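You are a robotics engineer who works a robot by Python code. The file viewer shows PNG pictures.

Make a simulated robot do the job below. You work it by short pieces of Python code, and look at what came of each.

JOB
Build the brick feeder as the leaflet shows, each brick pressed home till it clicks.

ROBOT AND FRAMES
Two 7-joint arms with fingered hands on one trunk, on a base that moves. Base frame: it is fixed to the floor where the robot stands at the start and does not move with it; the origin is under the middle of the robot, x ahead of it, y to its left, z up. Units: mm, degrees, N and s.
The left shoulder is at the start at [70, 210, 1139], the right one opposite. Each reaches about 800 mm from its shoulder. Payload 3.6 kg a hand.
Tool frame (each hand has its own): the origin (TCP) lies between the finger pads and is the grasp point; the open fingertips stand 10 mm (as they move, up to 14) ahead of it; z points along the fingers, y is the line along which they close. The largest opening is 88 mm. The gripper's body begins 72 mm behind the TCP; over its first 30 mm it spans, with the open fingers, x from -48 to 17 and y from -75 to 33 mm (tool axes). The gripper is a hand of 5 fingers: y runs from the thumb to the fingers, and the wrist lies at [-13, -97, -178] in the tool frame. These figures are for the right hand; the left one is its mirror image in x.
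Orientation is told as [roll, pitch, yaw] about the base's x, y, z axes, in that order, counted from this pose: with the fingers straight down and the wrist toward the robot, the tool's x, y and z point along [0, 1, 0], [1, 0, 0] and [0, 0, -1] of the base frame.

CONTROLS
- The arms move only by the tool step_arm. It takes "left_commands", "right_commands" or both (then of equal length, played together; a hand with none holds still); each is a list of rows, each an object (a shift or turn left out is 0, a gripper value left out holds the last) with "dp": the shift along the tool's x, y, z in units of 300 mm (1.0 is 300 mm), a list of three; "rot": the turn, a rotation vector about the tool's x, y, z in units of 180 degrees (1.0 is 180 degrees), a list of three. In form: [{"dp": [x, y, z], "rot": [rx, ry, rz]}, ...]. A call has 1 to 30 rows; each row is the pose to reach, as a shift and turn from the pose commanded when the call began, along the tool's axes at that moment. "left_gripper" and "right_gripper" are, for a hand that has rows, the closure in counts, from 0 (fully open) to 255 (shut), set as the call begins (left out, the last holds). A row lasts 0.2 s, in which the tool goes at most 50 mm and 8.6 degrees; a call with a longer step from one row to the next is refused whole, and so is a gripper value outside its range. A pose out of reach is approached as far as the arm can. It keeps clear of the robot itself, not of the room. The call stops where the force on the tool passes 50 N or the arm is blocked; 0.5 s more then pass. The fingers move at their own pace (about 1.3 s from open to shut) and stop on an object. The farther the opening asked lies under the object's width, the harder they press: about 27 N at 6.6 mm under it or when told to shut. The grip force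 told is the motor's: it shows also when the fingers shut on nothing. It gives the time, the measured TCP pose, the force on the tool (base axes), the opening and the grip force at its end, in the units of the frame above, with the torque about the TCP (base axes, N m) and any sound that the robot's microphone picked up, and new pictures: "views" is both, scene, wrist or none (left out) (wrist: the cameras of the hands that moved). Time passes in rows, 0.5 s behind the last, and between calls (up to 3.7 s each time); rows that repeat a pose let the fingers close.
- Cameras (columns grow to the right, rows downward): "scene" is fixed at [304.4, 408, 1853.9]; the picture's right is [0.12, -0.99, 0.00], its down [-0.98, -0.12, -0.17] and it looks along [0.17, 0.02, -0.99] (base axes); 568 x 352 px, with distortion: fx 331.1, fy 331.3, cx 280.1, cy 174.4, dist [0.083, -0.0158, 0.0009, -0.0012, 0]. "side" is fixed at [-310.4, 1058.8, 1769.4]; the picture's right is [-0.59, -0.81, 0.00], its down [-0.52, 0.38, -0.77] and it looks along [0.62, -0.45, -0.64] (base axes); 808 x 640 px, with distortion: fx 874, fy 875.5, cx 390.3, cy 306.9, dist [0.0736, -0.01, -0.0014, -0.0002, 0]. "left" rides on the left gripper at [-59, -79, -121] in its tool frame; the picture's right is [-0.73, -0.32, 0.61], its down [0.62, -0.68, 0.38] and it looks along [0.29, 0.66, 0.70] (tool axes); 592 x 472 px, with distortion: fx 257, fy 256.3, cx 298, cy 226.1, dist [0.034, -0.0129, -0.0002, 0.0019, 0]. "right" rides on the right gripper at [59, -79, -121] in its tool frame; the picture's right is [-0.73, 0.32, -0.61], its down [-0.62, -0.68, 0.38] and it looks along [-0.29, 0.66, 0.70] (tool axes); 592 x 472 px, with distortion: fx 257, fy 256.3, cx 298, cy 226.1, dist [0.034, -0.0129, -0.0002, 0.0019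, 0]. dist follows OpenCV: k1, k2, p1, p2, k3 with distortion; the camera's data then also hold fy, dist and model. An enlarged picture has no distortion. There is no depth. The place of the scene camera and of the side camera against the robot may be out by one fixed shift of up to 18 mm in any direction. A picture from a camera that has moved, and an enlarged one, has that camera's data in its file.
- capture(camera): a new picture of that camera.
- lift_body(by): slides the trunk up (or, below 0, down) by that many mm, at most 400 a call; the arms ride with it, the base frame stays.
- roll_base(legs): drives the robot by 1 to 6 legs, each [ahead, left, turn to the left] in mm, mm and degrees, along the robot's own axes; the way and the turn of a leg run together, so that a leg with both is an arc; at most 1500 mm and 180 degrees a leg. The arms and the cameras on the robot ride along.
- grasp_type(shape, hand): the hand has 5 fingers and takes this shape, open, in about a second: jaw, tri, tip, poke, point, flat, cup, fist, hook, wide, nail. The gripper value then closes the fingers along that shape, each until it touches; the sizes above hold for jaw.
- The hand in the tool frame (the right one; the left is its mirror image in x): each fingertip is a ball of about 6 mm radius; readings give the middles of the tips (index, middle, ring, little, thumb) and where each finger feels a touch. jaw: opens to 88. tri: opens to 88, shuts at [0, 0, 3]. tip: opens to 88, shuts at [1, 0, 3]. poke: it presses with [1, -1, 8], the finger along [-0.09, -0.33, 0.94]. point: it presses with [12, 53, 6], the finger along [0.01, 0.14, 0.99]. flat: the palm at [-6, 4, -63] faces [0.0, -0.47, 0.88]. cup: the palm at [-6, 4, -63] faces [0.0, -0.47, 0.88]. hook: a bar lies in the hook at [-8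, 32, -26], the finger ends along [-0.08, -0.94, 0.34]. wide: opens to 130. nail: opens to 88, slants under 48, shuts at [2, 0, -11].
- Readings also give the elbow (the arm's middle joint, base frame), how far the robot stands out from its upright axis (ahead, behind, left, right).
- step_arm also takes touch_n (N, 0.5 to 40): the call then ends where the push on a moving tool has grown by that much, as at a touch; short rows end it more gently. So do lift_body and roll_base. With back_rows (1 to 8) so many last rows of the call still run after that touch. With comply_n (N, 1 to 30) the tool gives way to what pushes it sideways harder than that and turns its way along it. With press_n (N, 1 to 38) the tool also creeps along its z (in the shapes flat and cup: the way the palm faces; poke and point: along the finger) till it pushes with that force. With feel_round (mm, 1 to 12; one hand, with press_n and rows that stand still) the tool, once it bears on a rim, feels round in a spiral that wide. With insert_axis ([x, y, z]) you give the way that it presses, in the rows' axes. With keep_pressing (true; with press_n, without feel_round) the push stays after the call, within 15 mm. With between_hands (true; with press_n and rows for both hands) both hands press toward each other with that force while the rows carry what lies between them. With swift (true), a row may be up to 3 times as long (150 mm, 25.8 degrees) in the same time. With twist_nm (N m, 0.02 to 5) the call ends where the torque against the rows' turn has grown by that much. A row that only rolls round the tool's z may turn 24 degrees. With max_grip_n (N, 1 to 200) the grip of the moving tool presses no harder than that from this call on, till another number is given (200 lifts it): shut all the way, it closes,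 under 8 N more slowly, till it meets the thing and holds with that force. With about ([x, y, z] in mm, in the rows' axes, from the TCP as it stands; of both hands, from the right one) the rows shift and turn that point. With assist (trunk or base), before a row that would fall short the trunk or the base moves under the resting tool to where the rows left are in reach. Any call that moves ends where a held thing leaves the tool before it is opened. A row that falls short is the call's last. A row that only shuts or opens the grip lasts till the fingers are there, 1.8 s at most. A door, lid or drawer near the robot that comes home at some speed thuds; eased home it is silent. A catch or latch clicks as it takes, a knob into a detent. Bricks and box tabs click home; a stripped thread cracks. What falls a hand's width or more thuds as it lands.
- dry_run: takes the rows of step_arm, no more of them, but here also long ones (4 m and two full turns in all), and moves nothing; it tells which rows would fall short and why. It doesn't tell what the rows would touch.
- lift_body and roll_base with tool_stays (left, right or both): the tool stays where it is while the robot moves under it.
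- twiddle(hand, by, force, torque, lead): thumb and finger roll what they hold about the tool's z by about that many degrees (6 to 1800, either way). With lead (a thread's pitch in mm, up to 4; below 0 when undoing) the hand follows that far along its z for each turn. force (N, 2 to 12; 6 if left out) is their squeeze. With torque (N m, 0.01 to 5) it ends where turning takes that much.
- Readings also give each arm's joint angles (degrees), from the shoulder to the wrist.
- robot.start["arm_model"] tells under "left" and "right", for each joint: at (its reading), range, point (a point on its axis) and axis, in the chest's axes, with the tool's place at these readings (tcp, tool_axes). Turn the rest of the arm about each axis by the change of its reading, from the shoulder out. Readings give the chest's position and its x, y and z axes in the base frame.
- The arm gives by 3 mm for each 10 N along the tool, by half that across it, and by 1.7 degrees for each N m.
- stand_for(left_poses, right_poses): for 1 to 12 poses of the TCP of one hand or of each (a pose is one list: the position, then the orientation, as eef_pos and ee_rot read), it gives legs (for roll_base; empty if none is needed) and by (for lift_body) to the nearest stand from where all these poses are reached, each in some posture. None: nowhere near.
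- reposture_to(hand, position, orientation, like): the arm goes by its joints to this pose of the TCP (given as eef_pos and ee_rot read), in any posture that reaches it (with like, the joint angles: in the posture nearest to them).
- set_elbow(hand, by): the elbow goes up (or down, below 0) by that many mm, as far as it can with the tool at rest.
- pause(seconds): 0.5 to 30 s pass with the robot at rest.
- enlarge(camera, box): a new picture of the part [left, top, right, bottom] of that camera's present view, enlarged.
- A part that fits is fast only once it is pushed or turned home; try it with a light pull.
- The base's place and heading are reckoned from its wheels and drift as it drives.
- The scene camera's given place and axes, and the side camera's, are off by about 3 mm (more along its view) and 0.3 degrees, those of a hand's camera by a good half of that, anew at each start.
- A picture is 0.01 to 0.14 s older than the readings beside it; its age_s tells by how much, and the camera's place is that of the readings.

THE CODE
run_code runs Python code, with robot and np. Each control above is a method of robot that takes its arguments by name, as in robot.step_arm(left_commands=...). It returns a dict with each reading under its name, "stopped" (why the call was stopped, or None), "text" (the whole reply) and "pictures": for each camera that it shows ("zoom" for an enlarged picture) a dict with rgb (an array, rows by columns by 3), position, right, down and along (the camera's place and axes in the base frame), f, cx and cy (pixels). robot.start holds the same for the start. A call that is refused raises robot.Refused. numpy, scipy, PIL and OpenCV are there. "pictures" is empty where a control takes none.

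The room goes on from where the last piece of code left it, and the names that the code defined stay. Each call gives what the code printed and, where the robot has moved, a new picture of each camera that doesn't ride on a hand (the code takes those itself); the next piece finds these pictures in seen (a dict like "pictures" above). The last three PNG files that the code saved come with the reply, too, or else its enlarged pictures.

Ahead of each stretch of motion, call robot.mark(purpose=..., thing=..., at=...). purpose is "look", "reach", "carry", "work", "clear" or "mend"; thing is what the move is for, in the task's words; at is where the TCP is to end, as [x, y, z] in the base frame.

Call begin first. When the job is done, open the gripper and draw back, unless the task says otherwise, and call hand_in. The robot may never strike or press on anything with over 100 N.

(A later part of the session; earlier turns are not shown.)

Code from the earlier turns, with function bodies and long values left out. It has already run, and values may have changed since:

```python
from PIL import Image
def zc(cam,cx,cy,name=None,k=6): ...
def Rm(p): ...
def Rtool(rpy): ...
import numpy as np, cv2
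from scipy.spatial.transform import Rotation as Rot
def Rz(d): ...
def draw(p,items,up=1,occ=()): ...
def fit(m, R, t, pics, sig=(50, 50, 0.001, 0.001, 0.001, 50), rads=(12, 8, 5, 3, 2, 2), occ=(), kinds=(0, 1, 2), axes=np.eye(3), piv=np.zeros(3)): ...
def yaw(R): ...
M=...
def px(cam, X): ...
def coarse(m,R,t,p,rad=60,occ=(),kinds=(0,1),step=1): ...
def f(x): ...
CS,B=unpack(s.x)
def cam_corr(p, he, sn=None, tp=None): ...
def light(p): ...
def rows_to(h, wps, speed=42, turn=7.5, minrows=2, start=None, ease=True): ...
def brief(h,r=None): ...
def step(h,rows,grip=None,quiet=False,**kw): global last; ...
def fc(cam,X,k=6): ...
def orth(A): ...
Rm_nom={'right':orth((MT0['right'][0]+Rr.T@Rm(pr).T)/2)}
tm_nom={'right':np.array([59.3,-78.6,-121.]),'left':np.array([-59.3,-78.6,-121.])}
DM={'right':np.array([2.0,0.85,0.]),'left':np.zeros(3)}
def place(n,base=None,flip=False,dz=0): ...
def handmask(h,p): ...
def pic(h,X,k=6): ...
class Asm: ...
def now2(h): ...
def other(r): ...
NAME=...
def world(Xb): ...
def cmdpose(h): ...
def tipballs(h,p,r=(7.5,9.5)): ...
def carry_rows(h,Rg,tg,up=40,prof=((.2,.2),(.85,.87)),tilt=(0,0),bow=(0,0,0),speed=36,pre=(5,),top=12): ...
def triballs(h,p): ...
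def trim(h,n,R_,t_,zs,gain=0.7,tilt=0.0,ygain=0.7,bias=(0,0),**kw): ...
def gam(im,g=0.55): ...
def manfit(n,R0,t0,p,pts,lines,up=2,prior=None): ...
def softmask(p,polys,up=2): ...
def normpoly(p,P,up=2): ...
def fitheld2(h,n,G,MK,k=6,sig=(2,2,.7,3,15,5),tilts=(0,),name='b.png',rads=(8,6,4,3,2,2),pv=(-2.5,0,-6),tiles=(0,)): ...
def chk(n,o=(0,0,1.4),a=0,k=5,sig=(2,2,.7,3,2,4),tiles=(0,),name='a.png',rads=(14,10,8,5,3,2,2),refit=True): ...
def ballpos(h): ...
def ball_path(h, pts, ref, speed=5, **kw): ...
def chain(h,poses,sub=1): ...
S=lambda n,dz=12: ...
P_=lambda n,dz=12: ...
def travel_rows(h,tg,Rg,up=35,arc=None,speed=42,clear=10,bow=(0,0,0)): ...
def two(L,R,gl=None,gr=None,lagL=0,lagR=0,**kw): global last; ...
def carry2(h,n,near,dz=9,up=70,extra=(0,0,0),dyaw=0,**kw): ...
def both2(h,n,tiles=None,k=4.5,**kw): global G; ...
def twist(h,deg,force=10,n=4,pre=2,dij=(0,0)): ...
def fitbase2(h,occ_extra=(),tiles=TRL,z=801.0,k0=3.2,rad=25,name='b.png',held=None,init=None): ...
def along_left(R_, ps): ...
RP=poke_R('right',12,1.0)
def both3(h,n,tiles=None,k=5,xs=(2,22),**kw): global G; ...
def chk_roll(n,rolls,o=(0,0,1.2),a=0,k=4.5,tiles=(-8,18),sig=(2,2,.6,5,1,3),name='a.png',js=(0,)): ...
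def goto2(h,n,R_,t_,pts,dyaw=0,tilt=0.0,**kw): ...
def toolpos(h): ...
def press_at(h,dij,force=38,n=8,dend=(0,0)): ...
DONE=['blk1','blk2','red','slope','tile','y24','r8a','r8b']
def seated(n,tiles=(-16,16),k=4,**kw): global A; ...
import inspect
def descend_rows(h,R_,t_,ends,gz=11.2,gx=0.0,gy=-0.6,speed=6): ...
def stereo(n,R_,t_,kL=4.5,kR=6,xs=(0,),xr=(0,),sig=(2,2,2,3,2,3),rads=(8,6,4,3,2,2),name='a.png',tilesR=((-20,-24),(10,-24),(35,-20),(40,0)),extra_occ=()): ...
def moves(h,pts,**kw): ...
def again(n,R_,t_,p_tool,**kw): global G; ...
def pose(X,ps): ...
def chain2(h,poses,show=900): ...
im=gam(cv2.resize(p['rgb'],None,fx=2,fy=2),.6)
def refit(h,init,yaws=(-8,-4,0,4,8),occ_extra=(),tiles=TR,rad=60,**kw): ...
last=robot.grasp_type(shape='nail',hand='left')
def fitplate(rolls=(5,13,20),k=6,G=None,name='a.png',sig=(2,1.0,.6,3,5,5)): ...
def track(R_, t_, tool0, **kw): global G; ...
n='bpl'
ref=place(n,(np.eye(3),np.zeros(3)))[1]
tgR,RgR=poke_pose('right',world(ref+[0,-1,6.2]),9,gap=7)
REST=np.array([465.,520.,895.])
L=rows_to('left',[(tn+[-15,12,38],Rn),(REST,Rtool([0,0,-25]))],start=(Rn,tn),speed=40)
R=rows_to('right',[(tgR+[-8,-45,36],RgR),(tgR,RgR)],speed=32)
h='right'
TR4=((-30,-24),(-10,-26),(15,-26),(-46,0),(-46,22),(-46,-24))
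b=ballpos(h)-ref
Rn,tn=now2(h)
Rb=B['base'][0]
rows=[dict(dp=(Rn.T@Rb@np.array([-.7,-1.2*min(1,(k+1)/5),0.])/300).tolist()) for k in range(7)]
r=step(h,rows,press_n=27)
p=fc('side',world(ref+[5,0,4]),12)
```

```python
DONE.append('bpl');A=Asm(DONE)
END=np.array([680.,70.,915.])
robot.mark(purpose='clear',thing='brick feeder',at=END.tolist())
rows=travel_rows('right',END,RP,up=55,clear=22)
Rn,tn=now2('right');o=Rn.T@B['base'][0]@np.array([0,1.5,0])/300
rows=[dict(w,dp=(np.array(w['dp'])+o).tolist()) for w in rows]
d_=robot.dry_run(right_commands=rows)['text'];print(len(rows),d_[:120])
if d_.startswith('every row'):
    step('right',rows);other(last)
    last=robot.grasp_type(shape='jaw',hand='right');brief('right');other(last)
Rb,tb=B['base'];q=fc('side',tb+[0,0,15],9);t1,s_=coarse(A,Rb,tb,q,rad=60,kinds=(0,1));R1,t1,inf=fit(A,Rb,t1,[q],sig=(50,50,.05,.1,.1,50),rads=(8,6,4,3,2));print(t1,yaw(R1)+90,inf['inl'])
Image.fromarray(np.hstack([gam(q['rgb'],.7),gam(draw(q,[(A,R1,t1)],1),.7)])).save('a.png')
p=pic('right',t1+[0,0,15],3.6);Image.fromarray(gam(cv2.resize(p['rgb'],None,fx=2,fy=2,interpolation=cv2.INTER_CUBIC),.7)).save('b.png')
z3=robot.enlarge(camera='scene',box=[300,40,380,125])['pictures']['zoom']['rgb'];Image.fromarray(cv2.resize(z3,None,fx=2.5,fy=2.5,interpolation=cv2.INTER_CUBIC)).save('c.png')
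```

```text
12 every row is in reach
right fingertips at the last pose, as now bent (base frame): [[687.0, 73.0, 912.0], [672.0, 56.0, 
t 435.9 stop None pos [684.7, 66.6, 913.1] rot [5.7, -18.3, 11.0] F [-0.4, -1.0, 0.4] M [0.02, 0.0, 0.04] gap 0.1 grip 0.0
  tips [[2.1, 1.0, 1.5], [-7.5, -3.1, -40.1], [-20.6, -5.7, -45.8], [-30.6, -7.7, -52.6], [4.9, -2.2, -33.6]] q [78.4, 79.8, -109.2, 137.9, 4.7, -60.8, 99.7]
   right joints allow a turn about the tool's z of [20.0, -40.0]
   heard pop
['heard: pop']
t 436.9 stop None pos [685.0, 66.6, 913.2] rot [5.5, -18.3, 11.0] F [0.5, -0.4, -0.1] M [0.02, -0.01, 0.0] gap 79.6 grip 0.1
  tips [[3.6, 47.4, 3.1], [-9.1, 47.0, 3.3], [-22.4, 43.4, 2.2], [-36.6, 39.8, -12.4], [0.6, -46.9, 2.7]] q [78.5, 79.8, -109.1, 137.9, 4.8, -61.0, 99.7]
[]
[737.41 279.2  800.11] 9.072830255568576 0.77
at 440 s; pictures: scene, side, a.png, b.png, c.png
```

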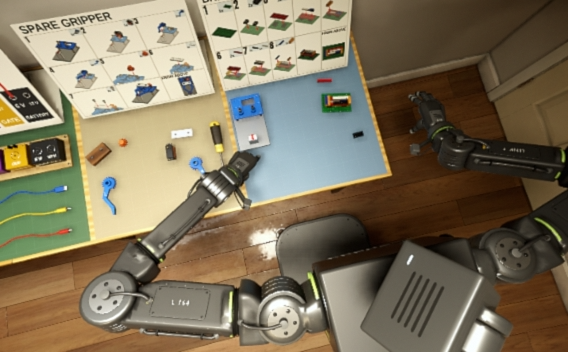

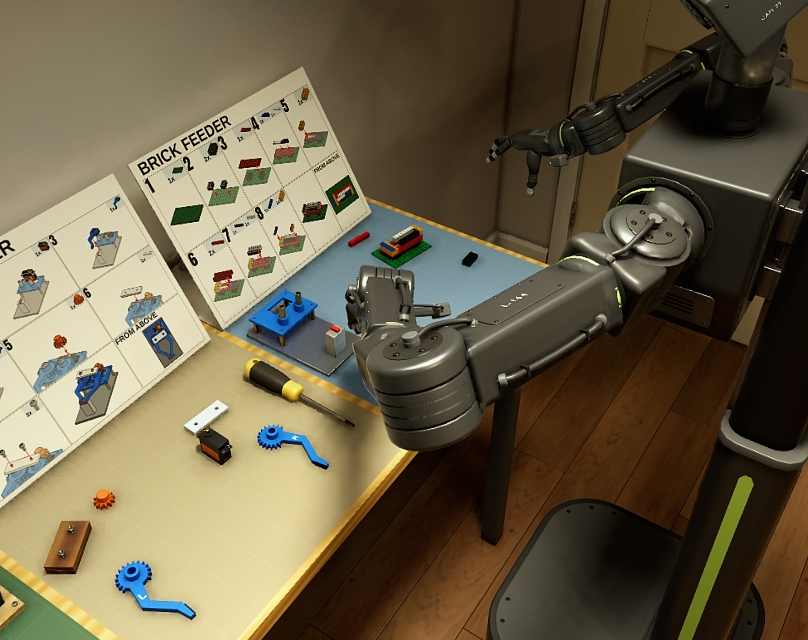

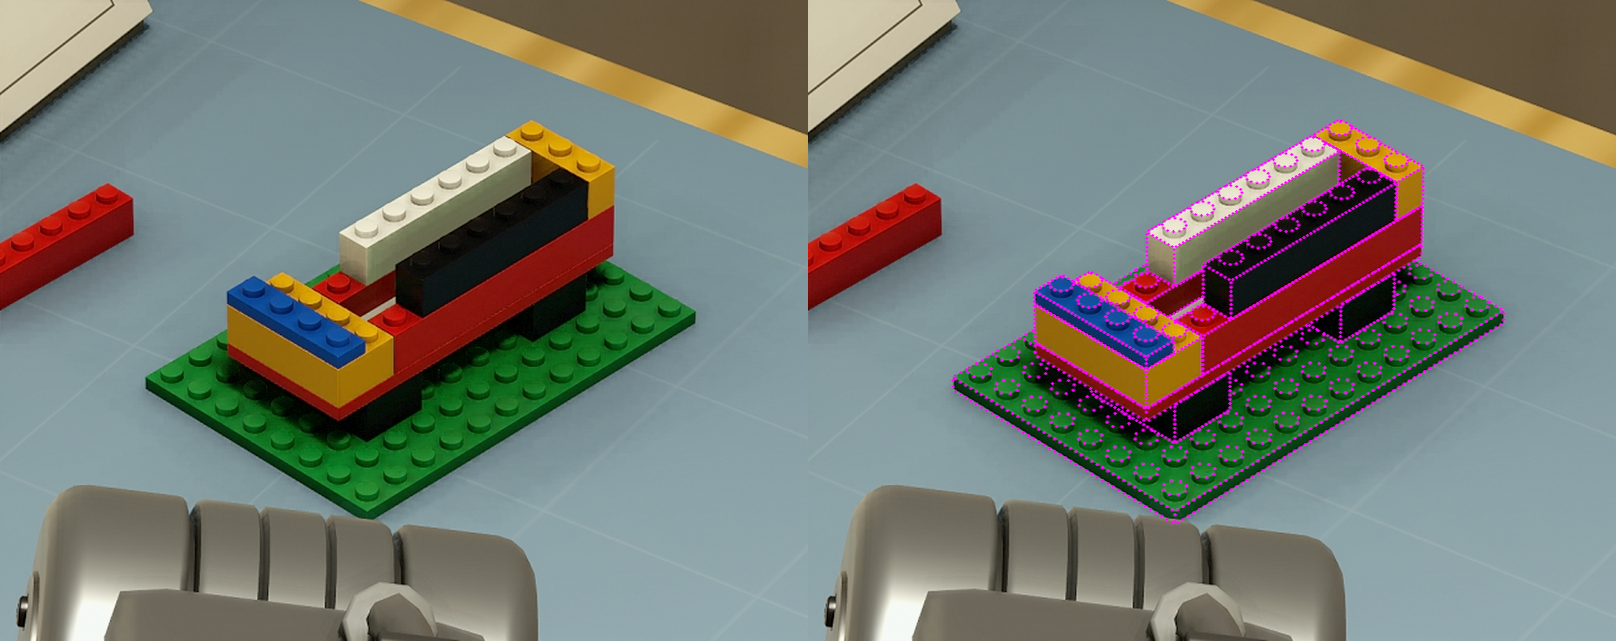

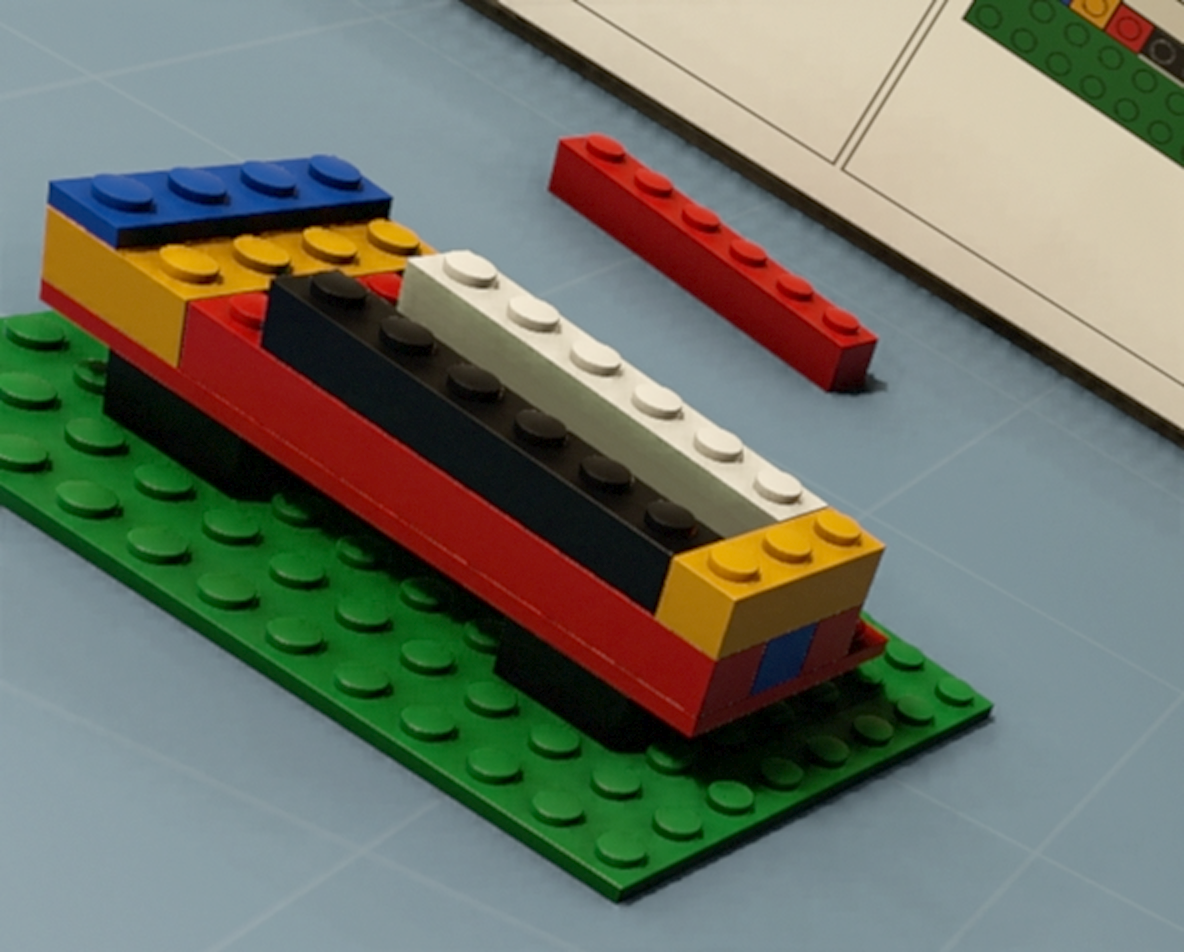

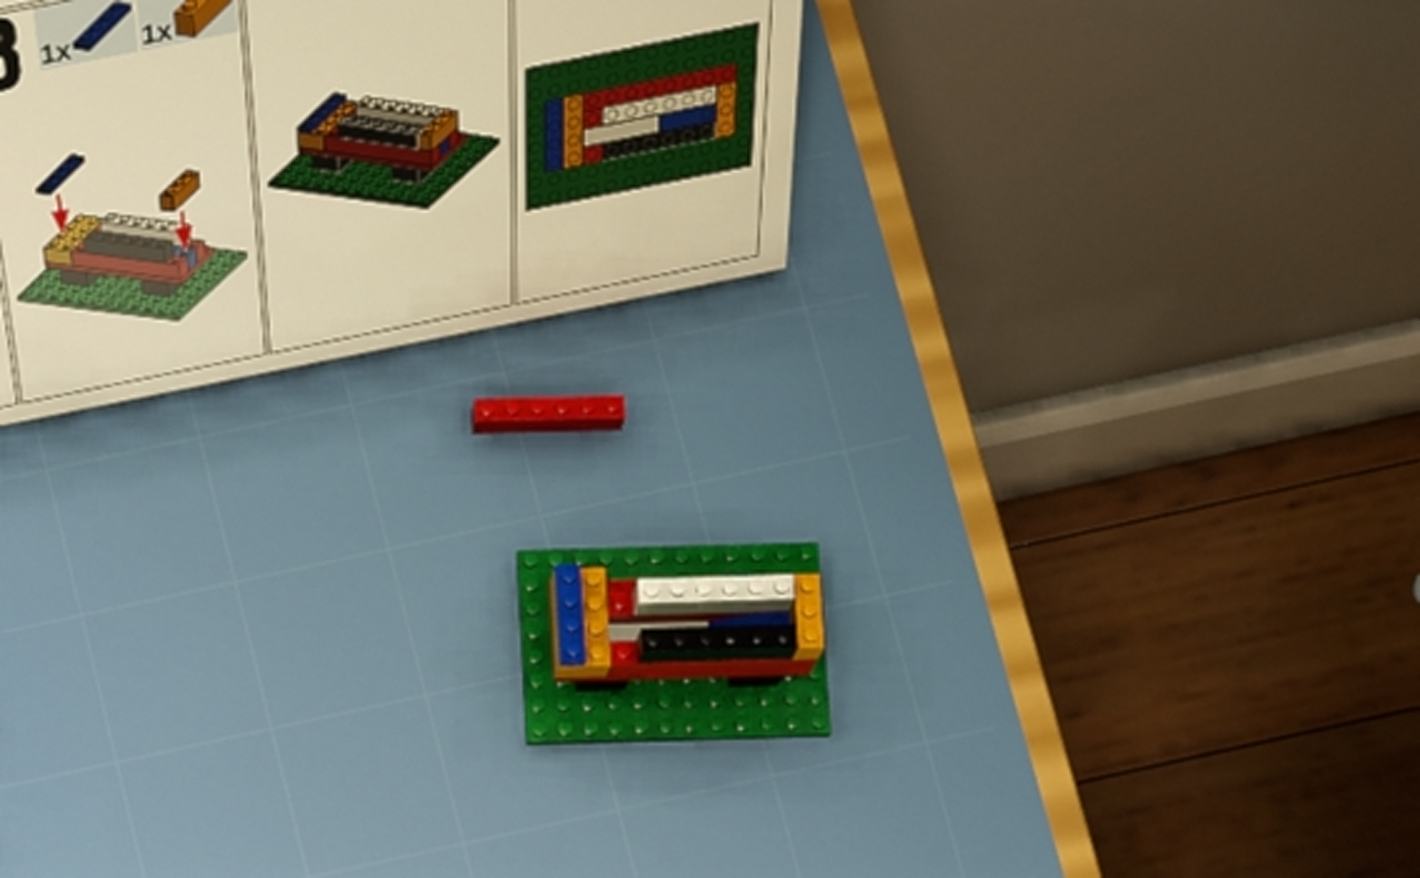

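```python
B['base']=(R1,t1);Rb,tb=B['base']
ims=[gam(fc('side',world(x),16)['rgb'],.55) for x in ([-32,-8,14],[28,-12,16])]
Image.fromarray(np.hstack(ims)).save('a.png')
ims=[gam(cv2.resize(pic('right',world(x),8)['rgb'],None,fx=1.6,fy=1.6,interpolation=cv2.INTER_CUBIC),.5) for x in ([-28,-12,16],[30,-8,16])]
Image.fromarray(np.hstack(ims)).save('b.png')
print(px('left',world([0,0,15])))
c=robot.capture(camera='left')['pictures']['left'];Image.fromarray(c['rgb']).save('c.png')
```

```text
[307.72  73.53]
at 444 s; pictures: a.png, b.png, c.png
```

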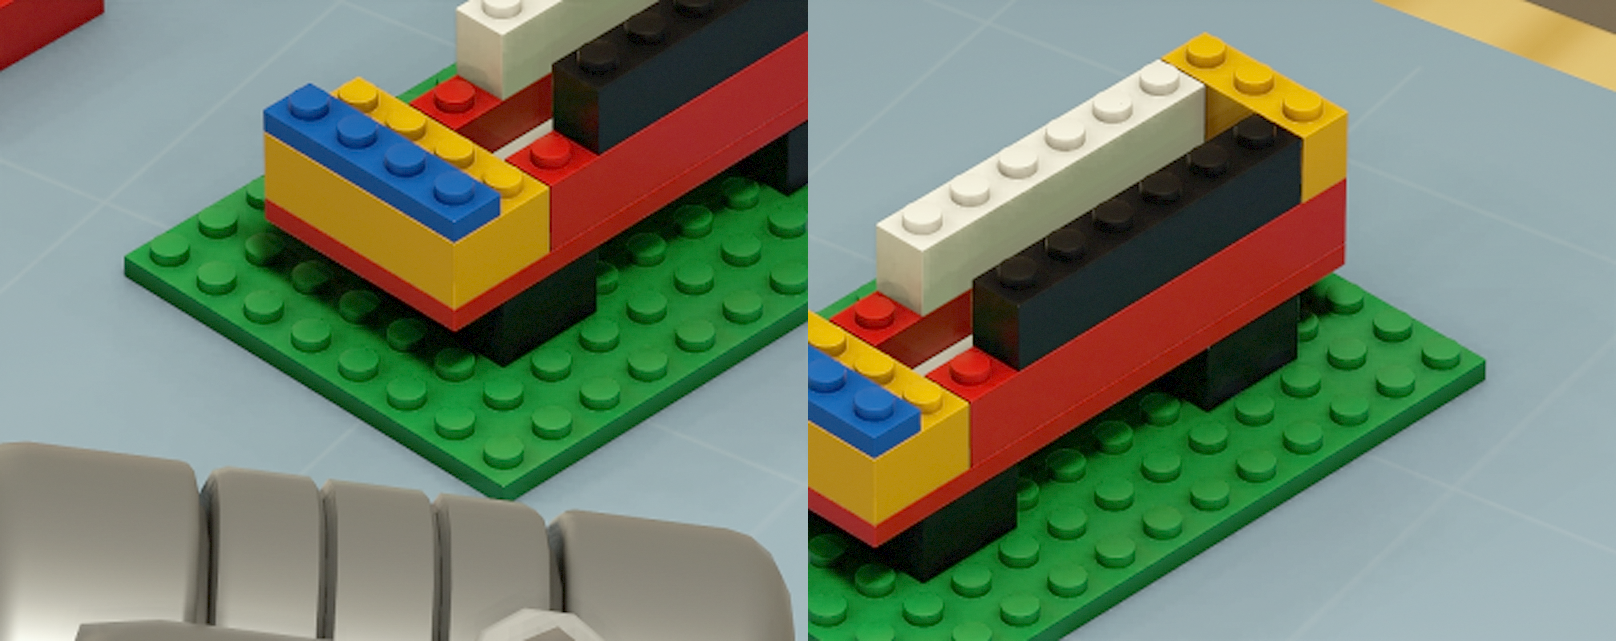

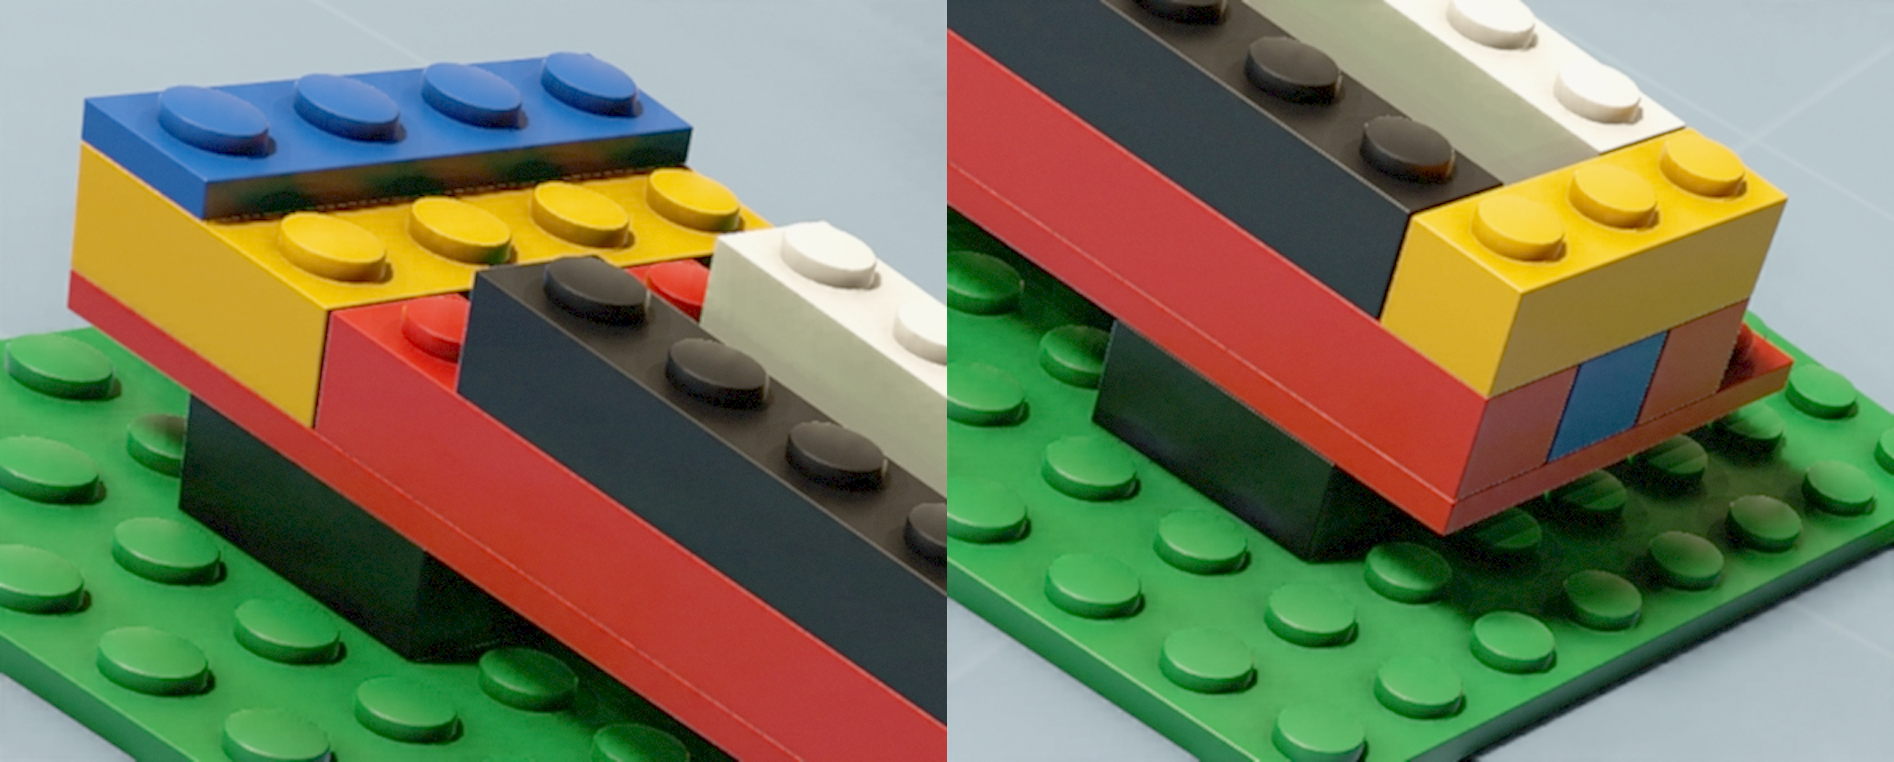

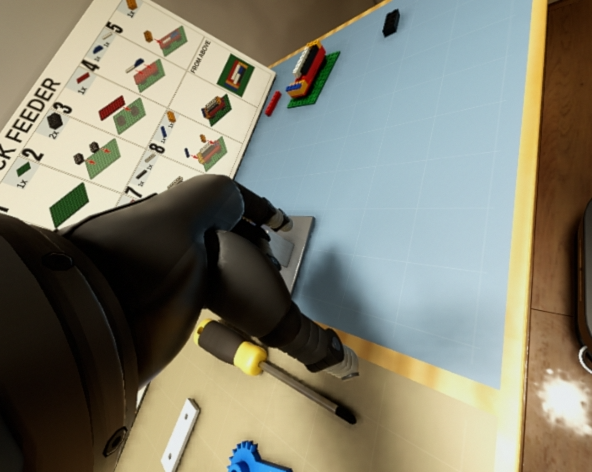

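```python
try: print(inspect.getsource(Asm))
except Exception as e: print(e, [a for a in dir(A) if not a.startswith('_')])
print(len(A.parts),[ (type(m).__name__,t) for m,R,t in A.parts])
```

```text
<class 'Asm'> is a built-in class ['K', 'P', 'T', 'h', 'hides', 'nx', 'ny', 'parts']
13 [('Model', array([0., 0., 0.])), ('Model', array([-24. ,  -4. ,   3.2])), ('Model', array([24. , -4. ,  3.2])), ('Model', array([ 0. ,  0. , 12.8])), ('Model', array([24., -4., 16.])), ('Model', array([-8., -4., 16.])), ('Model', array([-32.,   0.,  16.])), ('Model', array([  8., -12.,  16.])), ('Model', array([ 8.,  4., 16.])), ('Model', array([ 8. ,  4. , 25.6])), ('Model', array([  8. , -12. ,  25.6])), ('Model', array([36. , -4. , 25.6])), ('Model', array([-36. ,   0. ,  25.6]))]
at 444 s; pictures: none, as the robot has not moved
```

```python
import copy
def subasm(names):
    a=Asm(names);base0=Asm([])
    b=copy.copy(a);k=len(base0.P)
    return a,k
UP=['red','slope','tile','y24','r8a','r8b','w6','b6','y3','bpl']
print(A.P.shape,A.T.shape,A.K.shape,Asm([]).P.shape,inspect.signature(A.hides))
def getpics(cam):
    Rb,tb=B['base'];X=[world(x) for x in ([-35,-20,5],[0,-24,5],[35,-20,5],[-35,10,12],[35,10,12],[0,0,25],[-28,-8,20],[28,-8,20])]
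    if cam=='side': return [fc('side',world([0,0,15]),9)]+[fc('side',x,14) for x in X]
    if cam=='right': return [pic('right',world([0,0,15]),3.2)]+[pic('right',x,6) for x in X]
    return [pic('left',world([0,0,15]),6)]+[pic('left',x,9) for x in X[:3]]
PS={};BP={}
for cam in('side','right','left'):
    ps=getpics(cam);Rb,tb=B['base']
    t0,s_=coarse(A,Rb,tb,ps[0],rad=40,kinds=(0,1));R0,t0,inf=fit(A,Rb,t0,ps[:1],sig=(50,50,.05,.1,.1,50),rads=(8,6,4,3,2))
    R0,t0,inf=fit(A,R0,t0,ps,sig=(50,50,3,.3,.3,50),rads=(4,3,2,2));PS[cam]=ps
    parts=lambda names,R0=R0,t0=t0:[(M[m],)+place(m,(R0,t0)) for m in names]
    Rp,tp_,inf0=fit(A.parts[0][0],R0,t0,ps,occ=parts(DONE),sig=(1,1,1,.2,.2,1),rads=(3,2,2),axes=R0)
    BP[cam]=(Rp,tp_);print(cam,'whole',t0,yaw(R0)+90,inf['inl'],'| green alone off',R0.T@(tp_-t0),inf0['inl'],inf0['n'])
    for m in DONE:
        Rt,tt=place(m,(Rp,tp_));oc=[(M[k],)+place(k,(Rp,tp_)) for k in DONE if k!=m]
        try:
            Rm2,tm2,inf=fit(M[m],Rt,tt+[0,0,.3],ps,occ=oc,sig=(.05,.05,1.5,.8,.8,.1),rads=(6,4,3,2,2),axes=Rp)
            print('   %-6s dz %+.2f  tilt'%(m,(Rp.T@(tm2-tt))[2]),np.degrees(Rot.from_matrix(Rp.T@Rm2@Rt.T@Rp).as_rotvec())[:2].round(2),'n',inf['n'],'inl',inf['inl'],'sd',inf['sd'][2])
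        except Exception as e: print('   ',m,'-',str(e)[:40])
```

```text
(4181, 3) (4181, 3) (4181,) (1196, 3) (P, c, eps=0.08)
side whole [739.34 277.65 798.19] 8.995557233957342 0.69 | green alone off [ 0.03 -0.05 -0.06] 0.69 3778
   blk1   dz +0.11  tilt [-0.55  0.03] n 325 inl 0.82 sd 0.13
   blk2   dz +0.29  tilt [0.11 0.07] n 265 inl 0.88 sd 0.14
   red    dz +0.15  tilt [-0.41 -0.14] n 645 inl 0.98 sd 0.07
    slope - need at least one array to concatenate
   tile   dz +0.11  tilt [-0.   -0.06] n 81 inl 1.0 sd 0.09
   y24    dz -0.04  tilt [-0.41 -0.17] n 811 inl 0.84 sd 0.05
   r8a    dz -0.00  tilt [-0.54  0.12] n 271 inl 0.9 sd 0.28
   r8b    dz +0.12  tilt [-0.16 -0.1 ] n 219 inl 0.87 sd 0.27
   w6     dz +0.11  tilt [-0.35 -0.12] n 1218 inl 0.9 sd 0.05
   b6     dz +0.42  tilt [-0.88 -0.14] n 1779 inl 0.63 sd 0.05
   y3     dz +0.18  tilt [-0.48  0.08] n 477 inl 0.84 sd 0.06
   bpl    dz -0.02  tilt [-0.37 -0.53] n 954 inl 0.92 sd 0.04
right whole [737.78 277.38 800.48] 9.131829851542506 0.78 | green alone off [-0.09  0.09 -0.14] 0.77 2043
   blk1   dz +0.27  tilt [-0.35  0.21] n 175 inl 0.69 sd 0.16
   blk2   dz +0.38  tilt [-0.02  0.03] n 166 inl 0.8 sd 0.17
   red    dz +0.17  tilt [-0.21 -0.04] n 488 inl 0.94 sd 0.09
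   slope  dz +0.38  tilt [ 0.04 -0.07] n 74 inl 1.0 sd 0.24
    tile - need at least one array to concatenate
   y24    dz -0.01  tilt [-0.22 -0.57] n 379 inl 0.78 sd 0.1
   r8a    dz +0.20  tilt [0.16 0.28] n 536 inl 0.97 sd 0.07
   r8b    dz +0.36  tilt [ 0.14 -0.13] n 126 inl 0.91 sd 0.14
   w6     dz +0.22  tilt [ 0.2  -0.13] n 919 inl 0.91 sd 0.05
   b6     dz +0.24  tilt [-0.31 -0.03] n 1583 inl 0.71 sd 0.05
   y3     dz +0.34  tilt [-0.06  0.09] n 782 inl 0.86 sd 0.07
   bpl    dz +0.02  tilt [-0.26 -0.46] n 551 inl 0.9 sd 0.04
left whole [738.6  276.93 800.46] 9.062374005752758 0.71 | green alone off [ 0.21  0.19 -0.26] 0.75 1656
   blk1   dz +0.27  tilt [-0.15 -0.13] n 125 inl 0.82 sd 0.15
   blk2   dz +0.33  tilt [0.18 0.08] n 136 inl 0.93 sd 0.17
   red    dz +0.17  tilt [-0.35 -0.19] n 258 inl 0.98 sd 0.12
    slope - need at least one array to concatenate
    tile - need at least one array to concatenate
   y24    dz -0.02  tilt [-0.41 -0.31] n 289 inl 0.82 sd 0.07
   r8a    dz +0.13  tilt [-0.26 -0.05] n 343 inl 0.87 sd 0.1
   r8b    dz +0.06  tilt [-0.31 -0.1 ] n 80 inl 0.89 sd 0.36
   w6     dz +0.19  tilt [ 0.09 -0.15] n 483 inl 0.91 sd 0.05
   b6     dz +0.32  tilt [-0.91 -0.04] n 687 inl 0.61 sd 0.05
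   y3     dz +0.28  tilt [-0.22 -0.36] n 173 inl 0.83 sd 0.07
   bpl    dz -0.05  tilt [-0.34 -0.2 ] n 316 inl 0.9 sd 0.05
at 454 s; pictures: 3906_zoom.png, 3908_zoom.png, 3910_zoom.png
```

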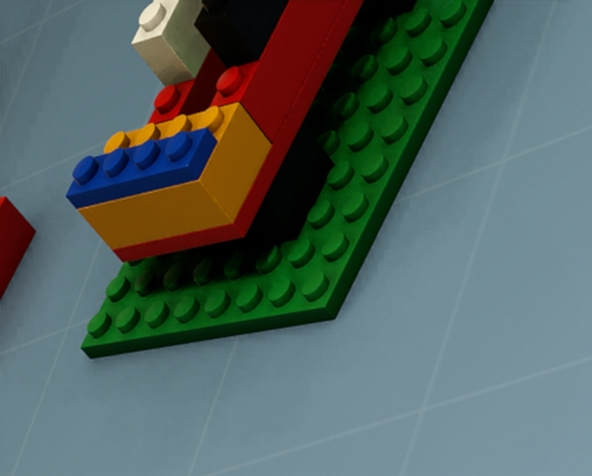

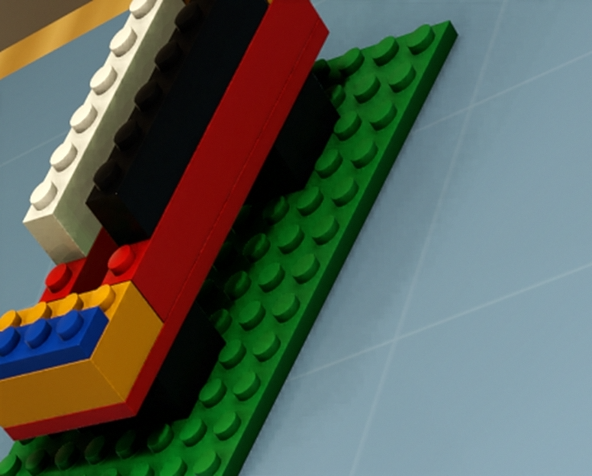

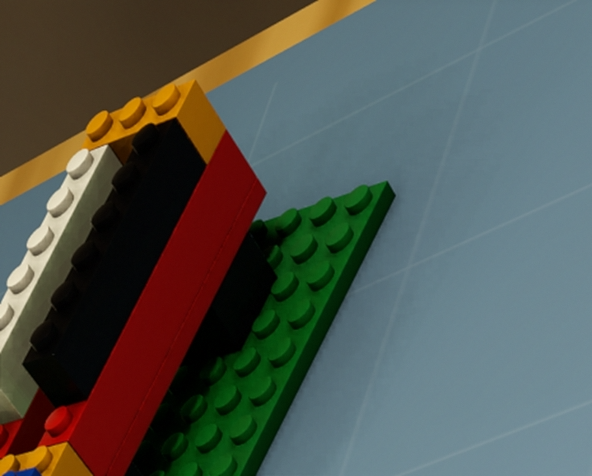

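```python
import os,glob
print(os.getcwd());fs=sorted(glob.glob('*'));print(len(fs),fs[-12:])
f=[x for x in fs if x.endswith('_zoom.png')][-1];im=Image.open(f);print(im.info)
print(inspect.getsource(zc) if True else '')
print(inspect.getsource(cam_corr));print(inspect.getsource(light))
```

```text
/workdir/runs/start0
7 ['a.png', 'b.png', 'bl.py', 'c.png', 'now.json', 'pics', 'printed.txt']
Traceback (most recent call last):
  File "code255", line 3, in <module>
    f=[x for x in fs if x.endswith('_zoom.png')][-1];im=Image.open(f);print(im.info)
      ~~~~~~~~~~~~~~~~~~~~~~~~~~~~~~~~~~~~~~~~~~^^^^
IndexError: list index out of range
at 454 s; pictures: none, as the robot has not moved
```

```python
fs=sorted(glob.glob('pics/*'));print(len(fs),fs[:3],fs[-8:])
zs=[x for x in fs if x.endswith('_zoom.png')]
if zs: print(Image.open(zs[-1]).info)
```

```text
7568 ['pics/000_left.json', 'pics/000_left.png', 'pics/000_right.json'] ['pics/996_right.json', 'pics/996_right.png', 'pics/997_zoom.json', 'pics/997_zoom.png', 'pics/998_right.json', 'pics/998_right.png', 'pics/999_zoom.json', 'pics/999_zoom.png']
{}
at 454 s; pictures: none, as the robot has not moved
```

```python
import json
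idx=sorted([(int(os.path.basename(x).split('_')[0]),x) for x in fs if x.endswith('.json')])
print(open(idx[-1][1]).read())
rows_=[]
for k,x in idx[-330:]:
    if 'zoom' in x:
        d=json.load(open(x));rows_.append((k,np.round(d.get('position',[0,0,0])).astype(int).tolist(),int(d.get('f',0))))
prev=None
for k,pos,f_ in rows_:
    if pos!=prev: print();print(pos,end=': ')
    print(k,'f%d'%f_,end='; ');prev=pos
```

```text
{"position": [366.7, 497.3, 1016.0], "right": [-0.5971, -0.5257, -0.6059], "down": [-0.3579, 0.8506, -0.3853], "along": [0.7179, -0.0133, -0.696], "f": 2365.5, "cx": 11.3, "cy": 1777.6, "age_s": 0.055}

[578, 102, 986]: 3578 f1564; 
[668, 269, 961]: 3584 f833; 3586 f1298; 3588 f1306; 3590 f1308; 3592 f1303; 3594 f1299; 3596 f1302; 3599 f1555; 
[578, 102, 986]: 3601 f835; 3603 f1577; 3605 f1584; 3607 f1580; 3609 f1578; 3611 f1564; 
[668, 268, 960]: 3617 f833; 3619 f1298; 3621 f1306; 3623 f1309; 3625 f1301; 3627 f1299; 3629 f1302; 3632 f1555; 
[578, 102, 986]: 3634 f835; 3636 f1577; 3638 f1585; 3640 f1580; 3642 f1577; 3644 f1564; 
[667, 269, 960]: 3650 f833; 3652 f1298; 3654 f1306; 3656 f1309; 3658 f1301; 3660 f1299; 3662 f1302; 3665 f1555; 
[578, 102, 986]: 3667 f835; 3669 f1577; 3671 f1584; 3673 f1580; 3675 f1577; 3677 f1564; 
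[666, 268, 959]: 3683 f833; 3685 f1298; 3687 f1306; 3689 f1309; 3691 f1301; 3693 f1299; 3695 f1302; 3698 f1555; 
[578, 102, 986]: 3700 f835; 3702 f1577; 3704 f1584; 3706 f1580; 3708 f1578; 3710 f1564; 
[664, 274, 958]: 3715 f833; 3717 f1298; 3719 f1306; 3721 f1308; 3723 f1301; 3725 f1299; 3727 f1302; 3730 f1555; 
[578, 102, 986]: 3732 f835; 3734 f1576; 3736 f1584; 3738 f1580; 3740 f1578; 3742 f1564; 
[665, 276, 988]: 3749 f834; 3751 f1300; 3753 f1308; 3755 f1309; 3757 f1305; 3759 f1301; 3761 f1303; 3763 f1557; 
[578, 102, 986]: 3765 f835; 3767 f1576; 3769 f1583; 3771 f1582; 3773 f1578; 3775 f1564; 
[611, 343, 937]: 3783 f826; 3785 f1294; 3787 f1295; 3789 f1299; 3791 f1293; 3793 f1291; 3795 f1297; 
[-310, 1059, 1769]: 3798 f9680; 
[606, 340, 936]: 3806 f826; 3808 f1294; 3810 f1294; 3812 f1298; 3814 f1293; 3816 f1291; 3818 f1295; 
[-310, 1059, 1769]: 3821 f10541; 
[604, 341, 927]: 3826 f826; 3828 f1293; 3830 f1294; 3832 f1298; 3834 f1293; 3836 f1291; 3838 f1294; 
[605, 341, 928]: 3841 f1553; 
[-310, 1059, 1769]: 3843 f10541; 3852 f7916; 
[564, 94, 1008]: 3854 f943; 
[304, 408, 1854]: 3855 f1388; 
[-310, 1059, 1769]: 3858 f13552; 3860 f13552; 
[564, 94, 1008]: 3862 f2083; 3864 f2088; 
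[-310, 1059, 1769]: 3868 f7916; 3870 f12392; 3872 f12392; 3874 f12392; 3876 f12392; 3878 f12392; 3880 f12392; 3882 f12392; 3884 f12392; 
[564, 94, 1008]: 3886 f835; 3888 f1577; 3890 f1583; 3892 f1582; 3894 f1573; 3896 f1577; 3898 f1583; 3900 f1573; 3902 f1580; 
[367, 497, 1016]: 3904 f1564; 3906 f2356; 3908 f2359; 3910 f2365;
at 454 s; pictures: none, as the robot has not moved
```

```python
def loadpic(k,cam='right'):
    d=json.load(open(f'pics/{k:03d}_zoom.json'));raw={kk:(np.array(v,float) if isinstance(v,list) else v) for kk,v in d.items()}
    raw['rgb']=np.array(Image.open(f'pics/{k:03d}_zoom.png').convert('RGB'))
    return cam_corr(raw,np.r_[DM[cam],0,0,0])
def perpart(ps,init,names,show=None):
    A_=Asm(names);Rb,tb=init
    t0,s_=coarse(A_,Rb,tb,ps[0],rad=30,kinds=(0,1));R0,t0,inf=fit(A_,Rb,t0,ps[:1],sig=(50,50,.05,.1,.1,50),rads=(8,6,4,3,2))
    R0,t0,inf=fit(A_,R0,t0,ps,sig=(50,50,3,.3,.3,50),rads=(4,3,2,2))
    Rp,tp_,inf0=fit(A_.parts[0][0],R0,t0,ps,occ=[(M[m],)+place(m,(R0,t0)) for m in names],sig=(1,1,1,.2,.2,1),rads=(3,2,2),axes=R0)
    print('whole',t0,round(yaw(R0)+90,2),inf['inl'],'| green alone off',R0.T@(tp_-t0),inf0['inl'],inf0['n']);out={}
    for m in (show or names):
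        Rt,tt=place(m,(Rp,tp_));oc=[(M[k],)+place(k,(Rp,tp_)) for k in names if k!=m]
        try:
            Rm2,tm2,inf=fit(M[m],Rt,tt+[0,0,.3],ps,occ=oc,sig=(.05,.05,1.5,.8,.8,.1),rads=(6,4,3,2,2),axes=Rp)
            out[m]=round(float((Rp.T@(tm2-tt))[2]),2)
        except Exception as e: pass
    print('   ',out)
pre=[d for d in DONE if d!='bpl']
for ks,ini in (((3765,3767,3769,3771,3773,3775),(Rz(9.7-90),np.array([735.8,276.2,800.]))),((3732,3734,3736,3738,3740,3742),(Rz(12.2-90),np.array([738.,276.,800.]))),((3601,3603,3605,3607,3609,3611),(Rz(13.2-90),np.array([738.7,275.2,800.])))):
    perpart([loadpic(k) for k in ks],ini,pre)
print('after');perpart([loadpic(k) for k in range(3886,3903,2)],B['base'],DONE)
```

```text
whole [735.71 276.24 800.02] 9.79 0.76 | green alone off [-0.04  0.09 -0.17] 0.77 1253
    {'blk1': 0.35, 'blk2': 0.35, 'red': 0.11, 'slope': 0.21, 'y24': 0.08, 'r8a': 0.17, 'r8b': 0.18, 'w6': 0.18, 'b6': 0.27, 'y3': 0.16}
whole [738.09 276.11 800.06] 12.17 0.8 | green alone off [-0.09  0.18 -0.24] 0.73 1286
    {'blk1': 0.37, 'blk2': 0.32, 'red': 0.12, 'slope': 0.21, 'y24': 0.1, 'r8a': 0.13, 'r8b': 0.29, 'w6': 0.18, 'b6': 0.21, 'y3': 0.09}
whole [738.77 275.21 800.05] 13.25 0.79 | green alone off [-0.08  0.21 -0.26] 0.74 1309
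    {'blk1': 0.31, 'blk2': 0.3, 'red': 0.1, 'slope': 0.22, 'y24': 0.09, 'r8a': 0.25, 'r8b': 0.4, 'w6': 0.2, 'b6': 0.23, 'y3': 0.08}
after
whole [737.78 277.38 800.48] 9.13 0.78 | green alone off [-0.09  0.09 -0.14] 0.77 2043
    {'blk1': 0.27, 'blk2': 0.38, 'red': 0.17, 'slope': 0.38, 'y24': -0.01, 'r8a': 0.2, 'r8b': 0.36, 'w6': 0.22, 'b6': 0.24, 'y3': 0.34, 'bpl': 0.02}
at 454 s; pictures: none, as the robot has not moved
```

```python
def split(names):
    a=Asm(names);out=[]
    for sel in (a.P[:,2]<12.75,a.P[:,2]>=12.75):
        b=copy.copy(a);b.P=a.P[sel];b.T=a.T[sel];b.K=a.K[sel];out.append(b)
    return a,out[0],out[1]
def rel_up(ps,init,names,tag=''):
    a,lo,up=split(names);Rb,tb=init
    t0,s_=coarse(a,Rb,tb,ps[0],rad=30,kinds=(0,1));R0,t0,inf=fit(a,Rb,t0,ps[:1],sig=(50,50,.05,.1,.1,50),rads=(8,6,4,3,2))
    R0,t0,inf=fit(a,R0,t0,ps,sig=(50,50,3,.3,.3,50),rads=(4,3,2,2))
    Rl,tl,i1=fit(lo,R0,t0,ps,sig=(1,1,.05,.05,.05,1),rads=(3,2,2),axes=R0)
    Ru,tu,i2=fit(up,Rl,tl,ps,sig=(.03,.03,1,1,1,.05),rads=(3,2,2),axes=Rl,piv=np.array([0,0,13.]))
    f=lambda x:(Rl.T@(Ru@np.array(x,float)+tu-tl)-x)[2]
    print(tag,'n',i1['n'],i2['n'],'lift at left/right support: %+.2f %+.2f'%(f([-24,-4,12.8]),f([24,-4,12.8])),'front/back %+.2f %+.2f'%(f([0,-16,12.8]),f([0,16,12.8])),'tilt',np.degrees(Rot.from_matrix(Rl.T@Ru).as_rotvec()).round(2))
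for ks,ini in (((3765,3767,3769,3771,3773,3775),(Rz(9.7-90),np.array([735.8,276.2,800.]))),((3732,3734,3736,3738,3740,3742),(Rz(12.2-90),np.array([738.,276.,800.]))),((3601,3603,3605,3607,3609,3611),(Rz(13.2-90),np.array([738.7,275.2,800.])))):
    rel_up([loadpic(k) for k in ks],ini,pre,'right before')
for cam in PS: rel_up(PS[cam],B['base'],DONE,cam+' after')
sides=[]
for k,x in idx:
    if k>3300 and 'zoom' in x:
        d=json.load(open(x))
        if abs(d['position'][0]+310)<2: sides.append((k,int(d['f'])))
print(sides)
```

```text
right before n 1450 3806 lift at left/right support: +0.11 +0.07 front/back +0.13 +0.04 tilt [-0.16  0.05 -0.07]
right before n 1552 3740 lift at left/right support: +0.08 +0.05 front/back +0.08 +0.04 tilt [-0.07  0.04 -0.07]
right before n 1532 3747 lift at left/right support: +0.08 +0.05 front/back +0.08 +0.04 tilt [-0.08  0.03 -0.07]
side after n 4425 9753 lift at left/right support: +0.04 +0.12 front/back +0.15 -0.05 tilt [-0.36 -0.09  0.02]
right after n 2461 7058 lift at left/right support: +0.07 +0.10 front/back +0.11 +0.04 tilt [-0.13 -0.04 -0.03]
left after n 1853 3609 lift at left/right support: +0.08 +0.18 front/back +0.24 -0.05 tilt [-0.53 -0.13  0.01]
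[(3438, 10554), (3442, 8643), (3443, 8665), (3453, 8835), (3475, 12519), (3480, 7916), (3798, 9680), (3821, 10541), (3843, 10541), (3852, 7916), (3858, 13552), (3860, 13552), (3868, 7916), (3870, 12392), (3872, 12392), (3874, 12392), (3876, 12392), (3878, 12392), (3880, 12392), (3882, 12392), (3884, 12392)]
at 454 s; pictures: none, as the robot has not moved
```

```python
def loadm(k):
    p=loadpic(k);raw={kk:(np.array(v,float) if isinstance(v,list) else v) for kk,v in json.load(open(f'pics/{k:03d}_zoom.json')).items()}
    p['raw']=raw;Rn=orth(Rm(raw).T@Rm_nom['right'].T);p['tool']=(Rn,raw['position']-Rn@tm_nom['right'])
    try: p['mask']=handmask('right',p)
    except Exception as e: print(e)
    return p
rel_up([loadm(k) for k in range(3806,3819,2)],(Rz(9.8-90),np.array([736.2,275.8,801.])),pre,'before press')
rel_up([loadm(k) for k in range(3826,3839,2)],(Rz(9.8-90),np.array([736.5,276.9,800.])),pre,'under load  ')
a_=np.array(Image.open('pics/3806_zoom.png').convert('RGB'));b_=np.array(Image.open('pics/3826_zoom.png').convert('RGB'))
Image.fromarray(gam(cv2.resize(np.hstack([a_,b_]),None,fx=1.6,fy=1.6,interpolation=cv2.INTER_CUBIC),.5)).save('a.png')
a_=np.array(Image.open('pics/3821_zoom.png').convert('RGB'));b_=np.array(Image.open('pics/3843_zoom.png').convert('RGB'))
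Image.fromarray(gam(np.hstack([a_,b_]),.5)).save('b.png')
```

```text
before press n 2177 2681 lift at left/right support: -0.01 +0.01 front/back +0.05 -0.08 tilt [-0.22 -0.02  0.02]
under load   n 2139 2263 lift at left/right support: +0.02 +0.06 front/back +0.10 -0.05 tilt [-0.27 -0.04  0.03]
at 454 s; pictures: a.png, b.png
```

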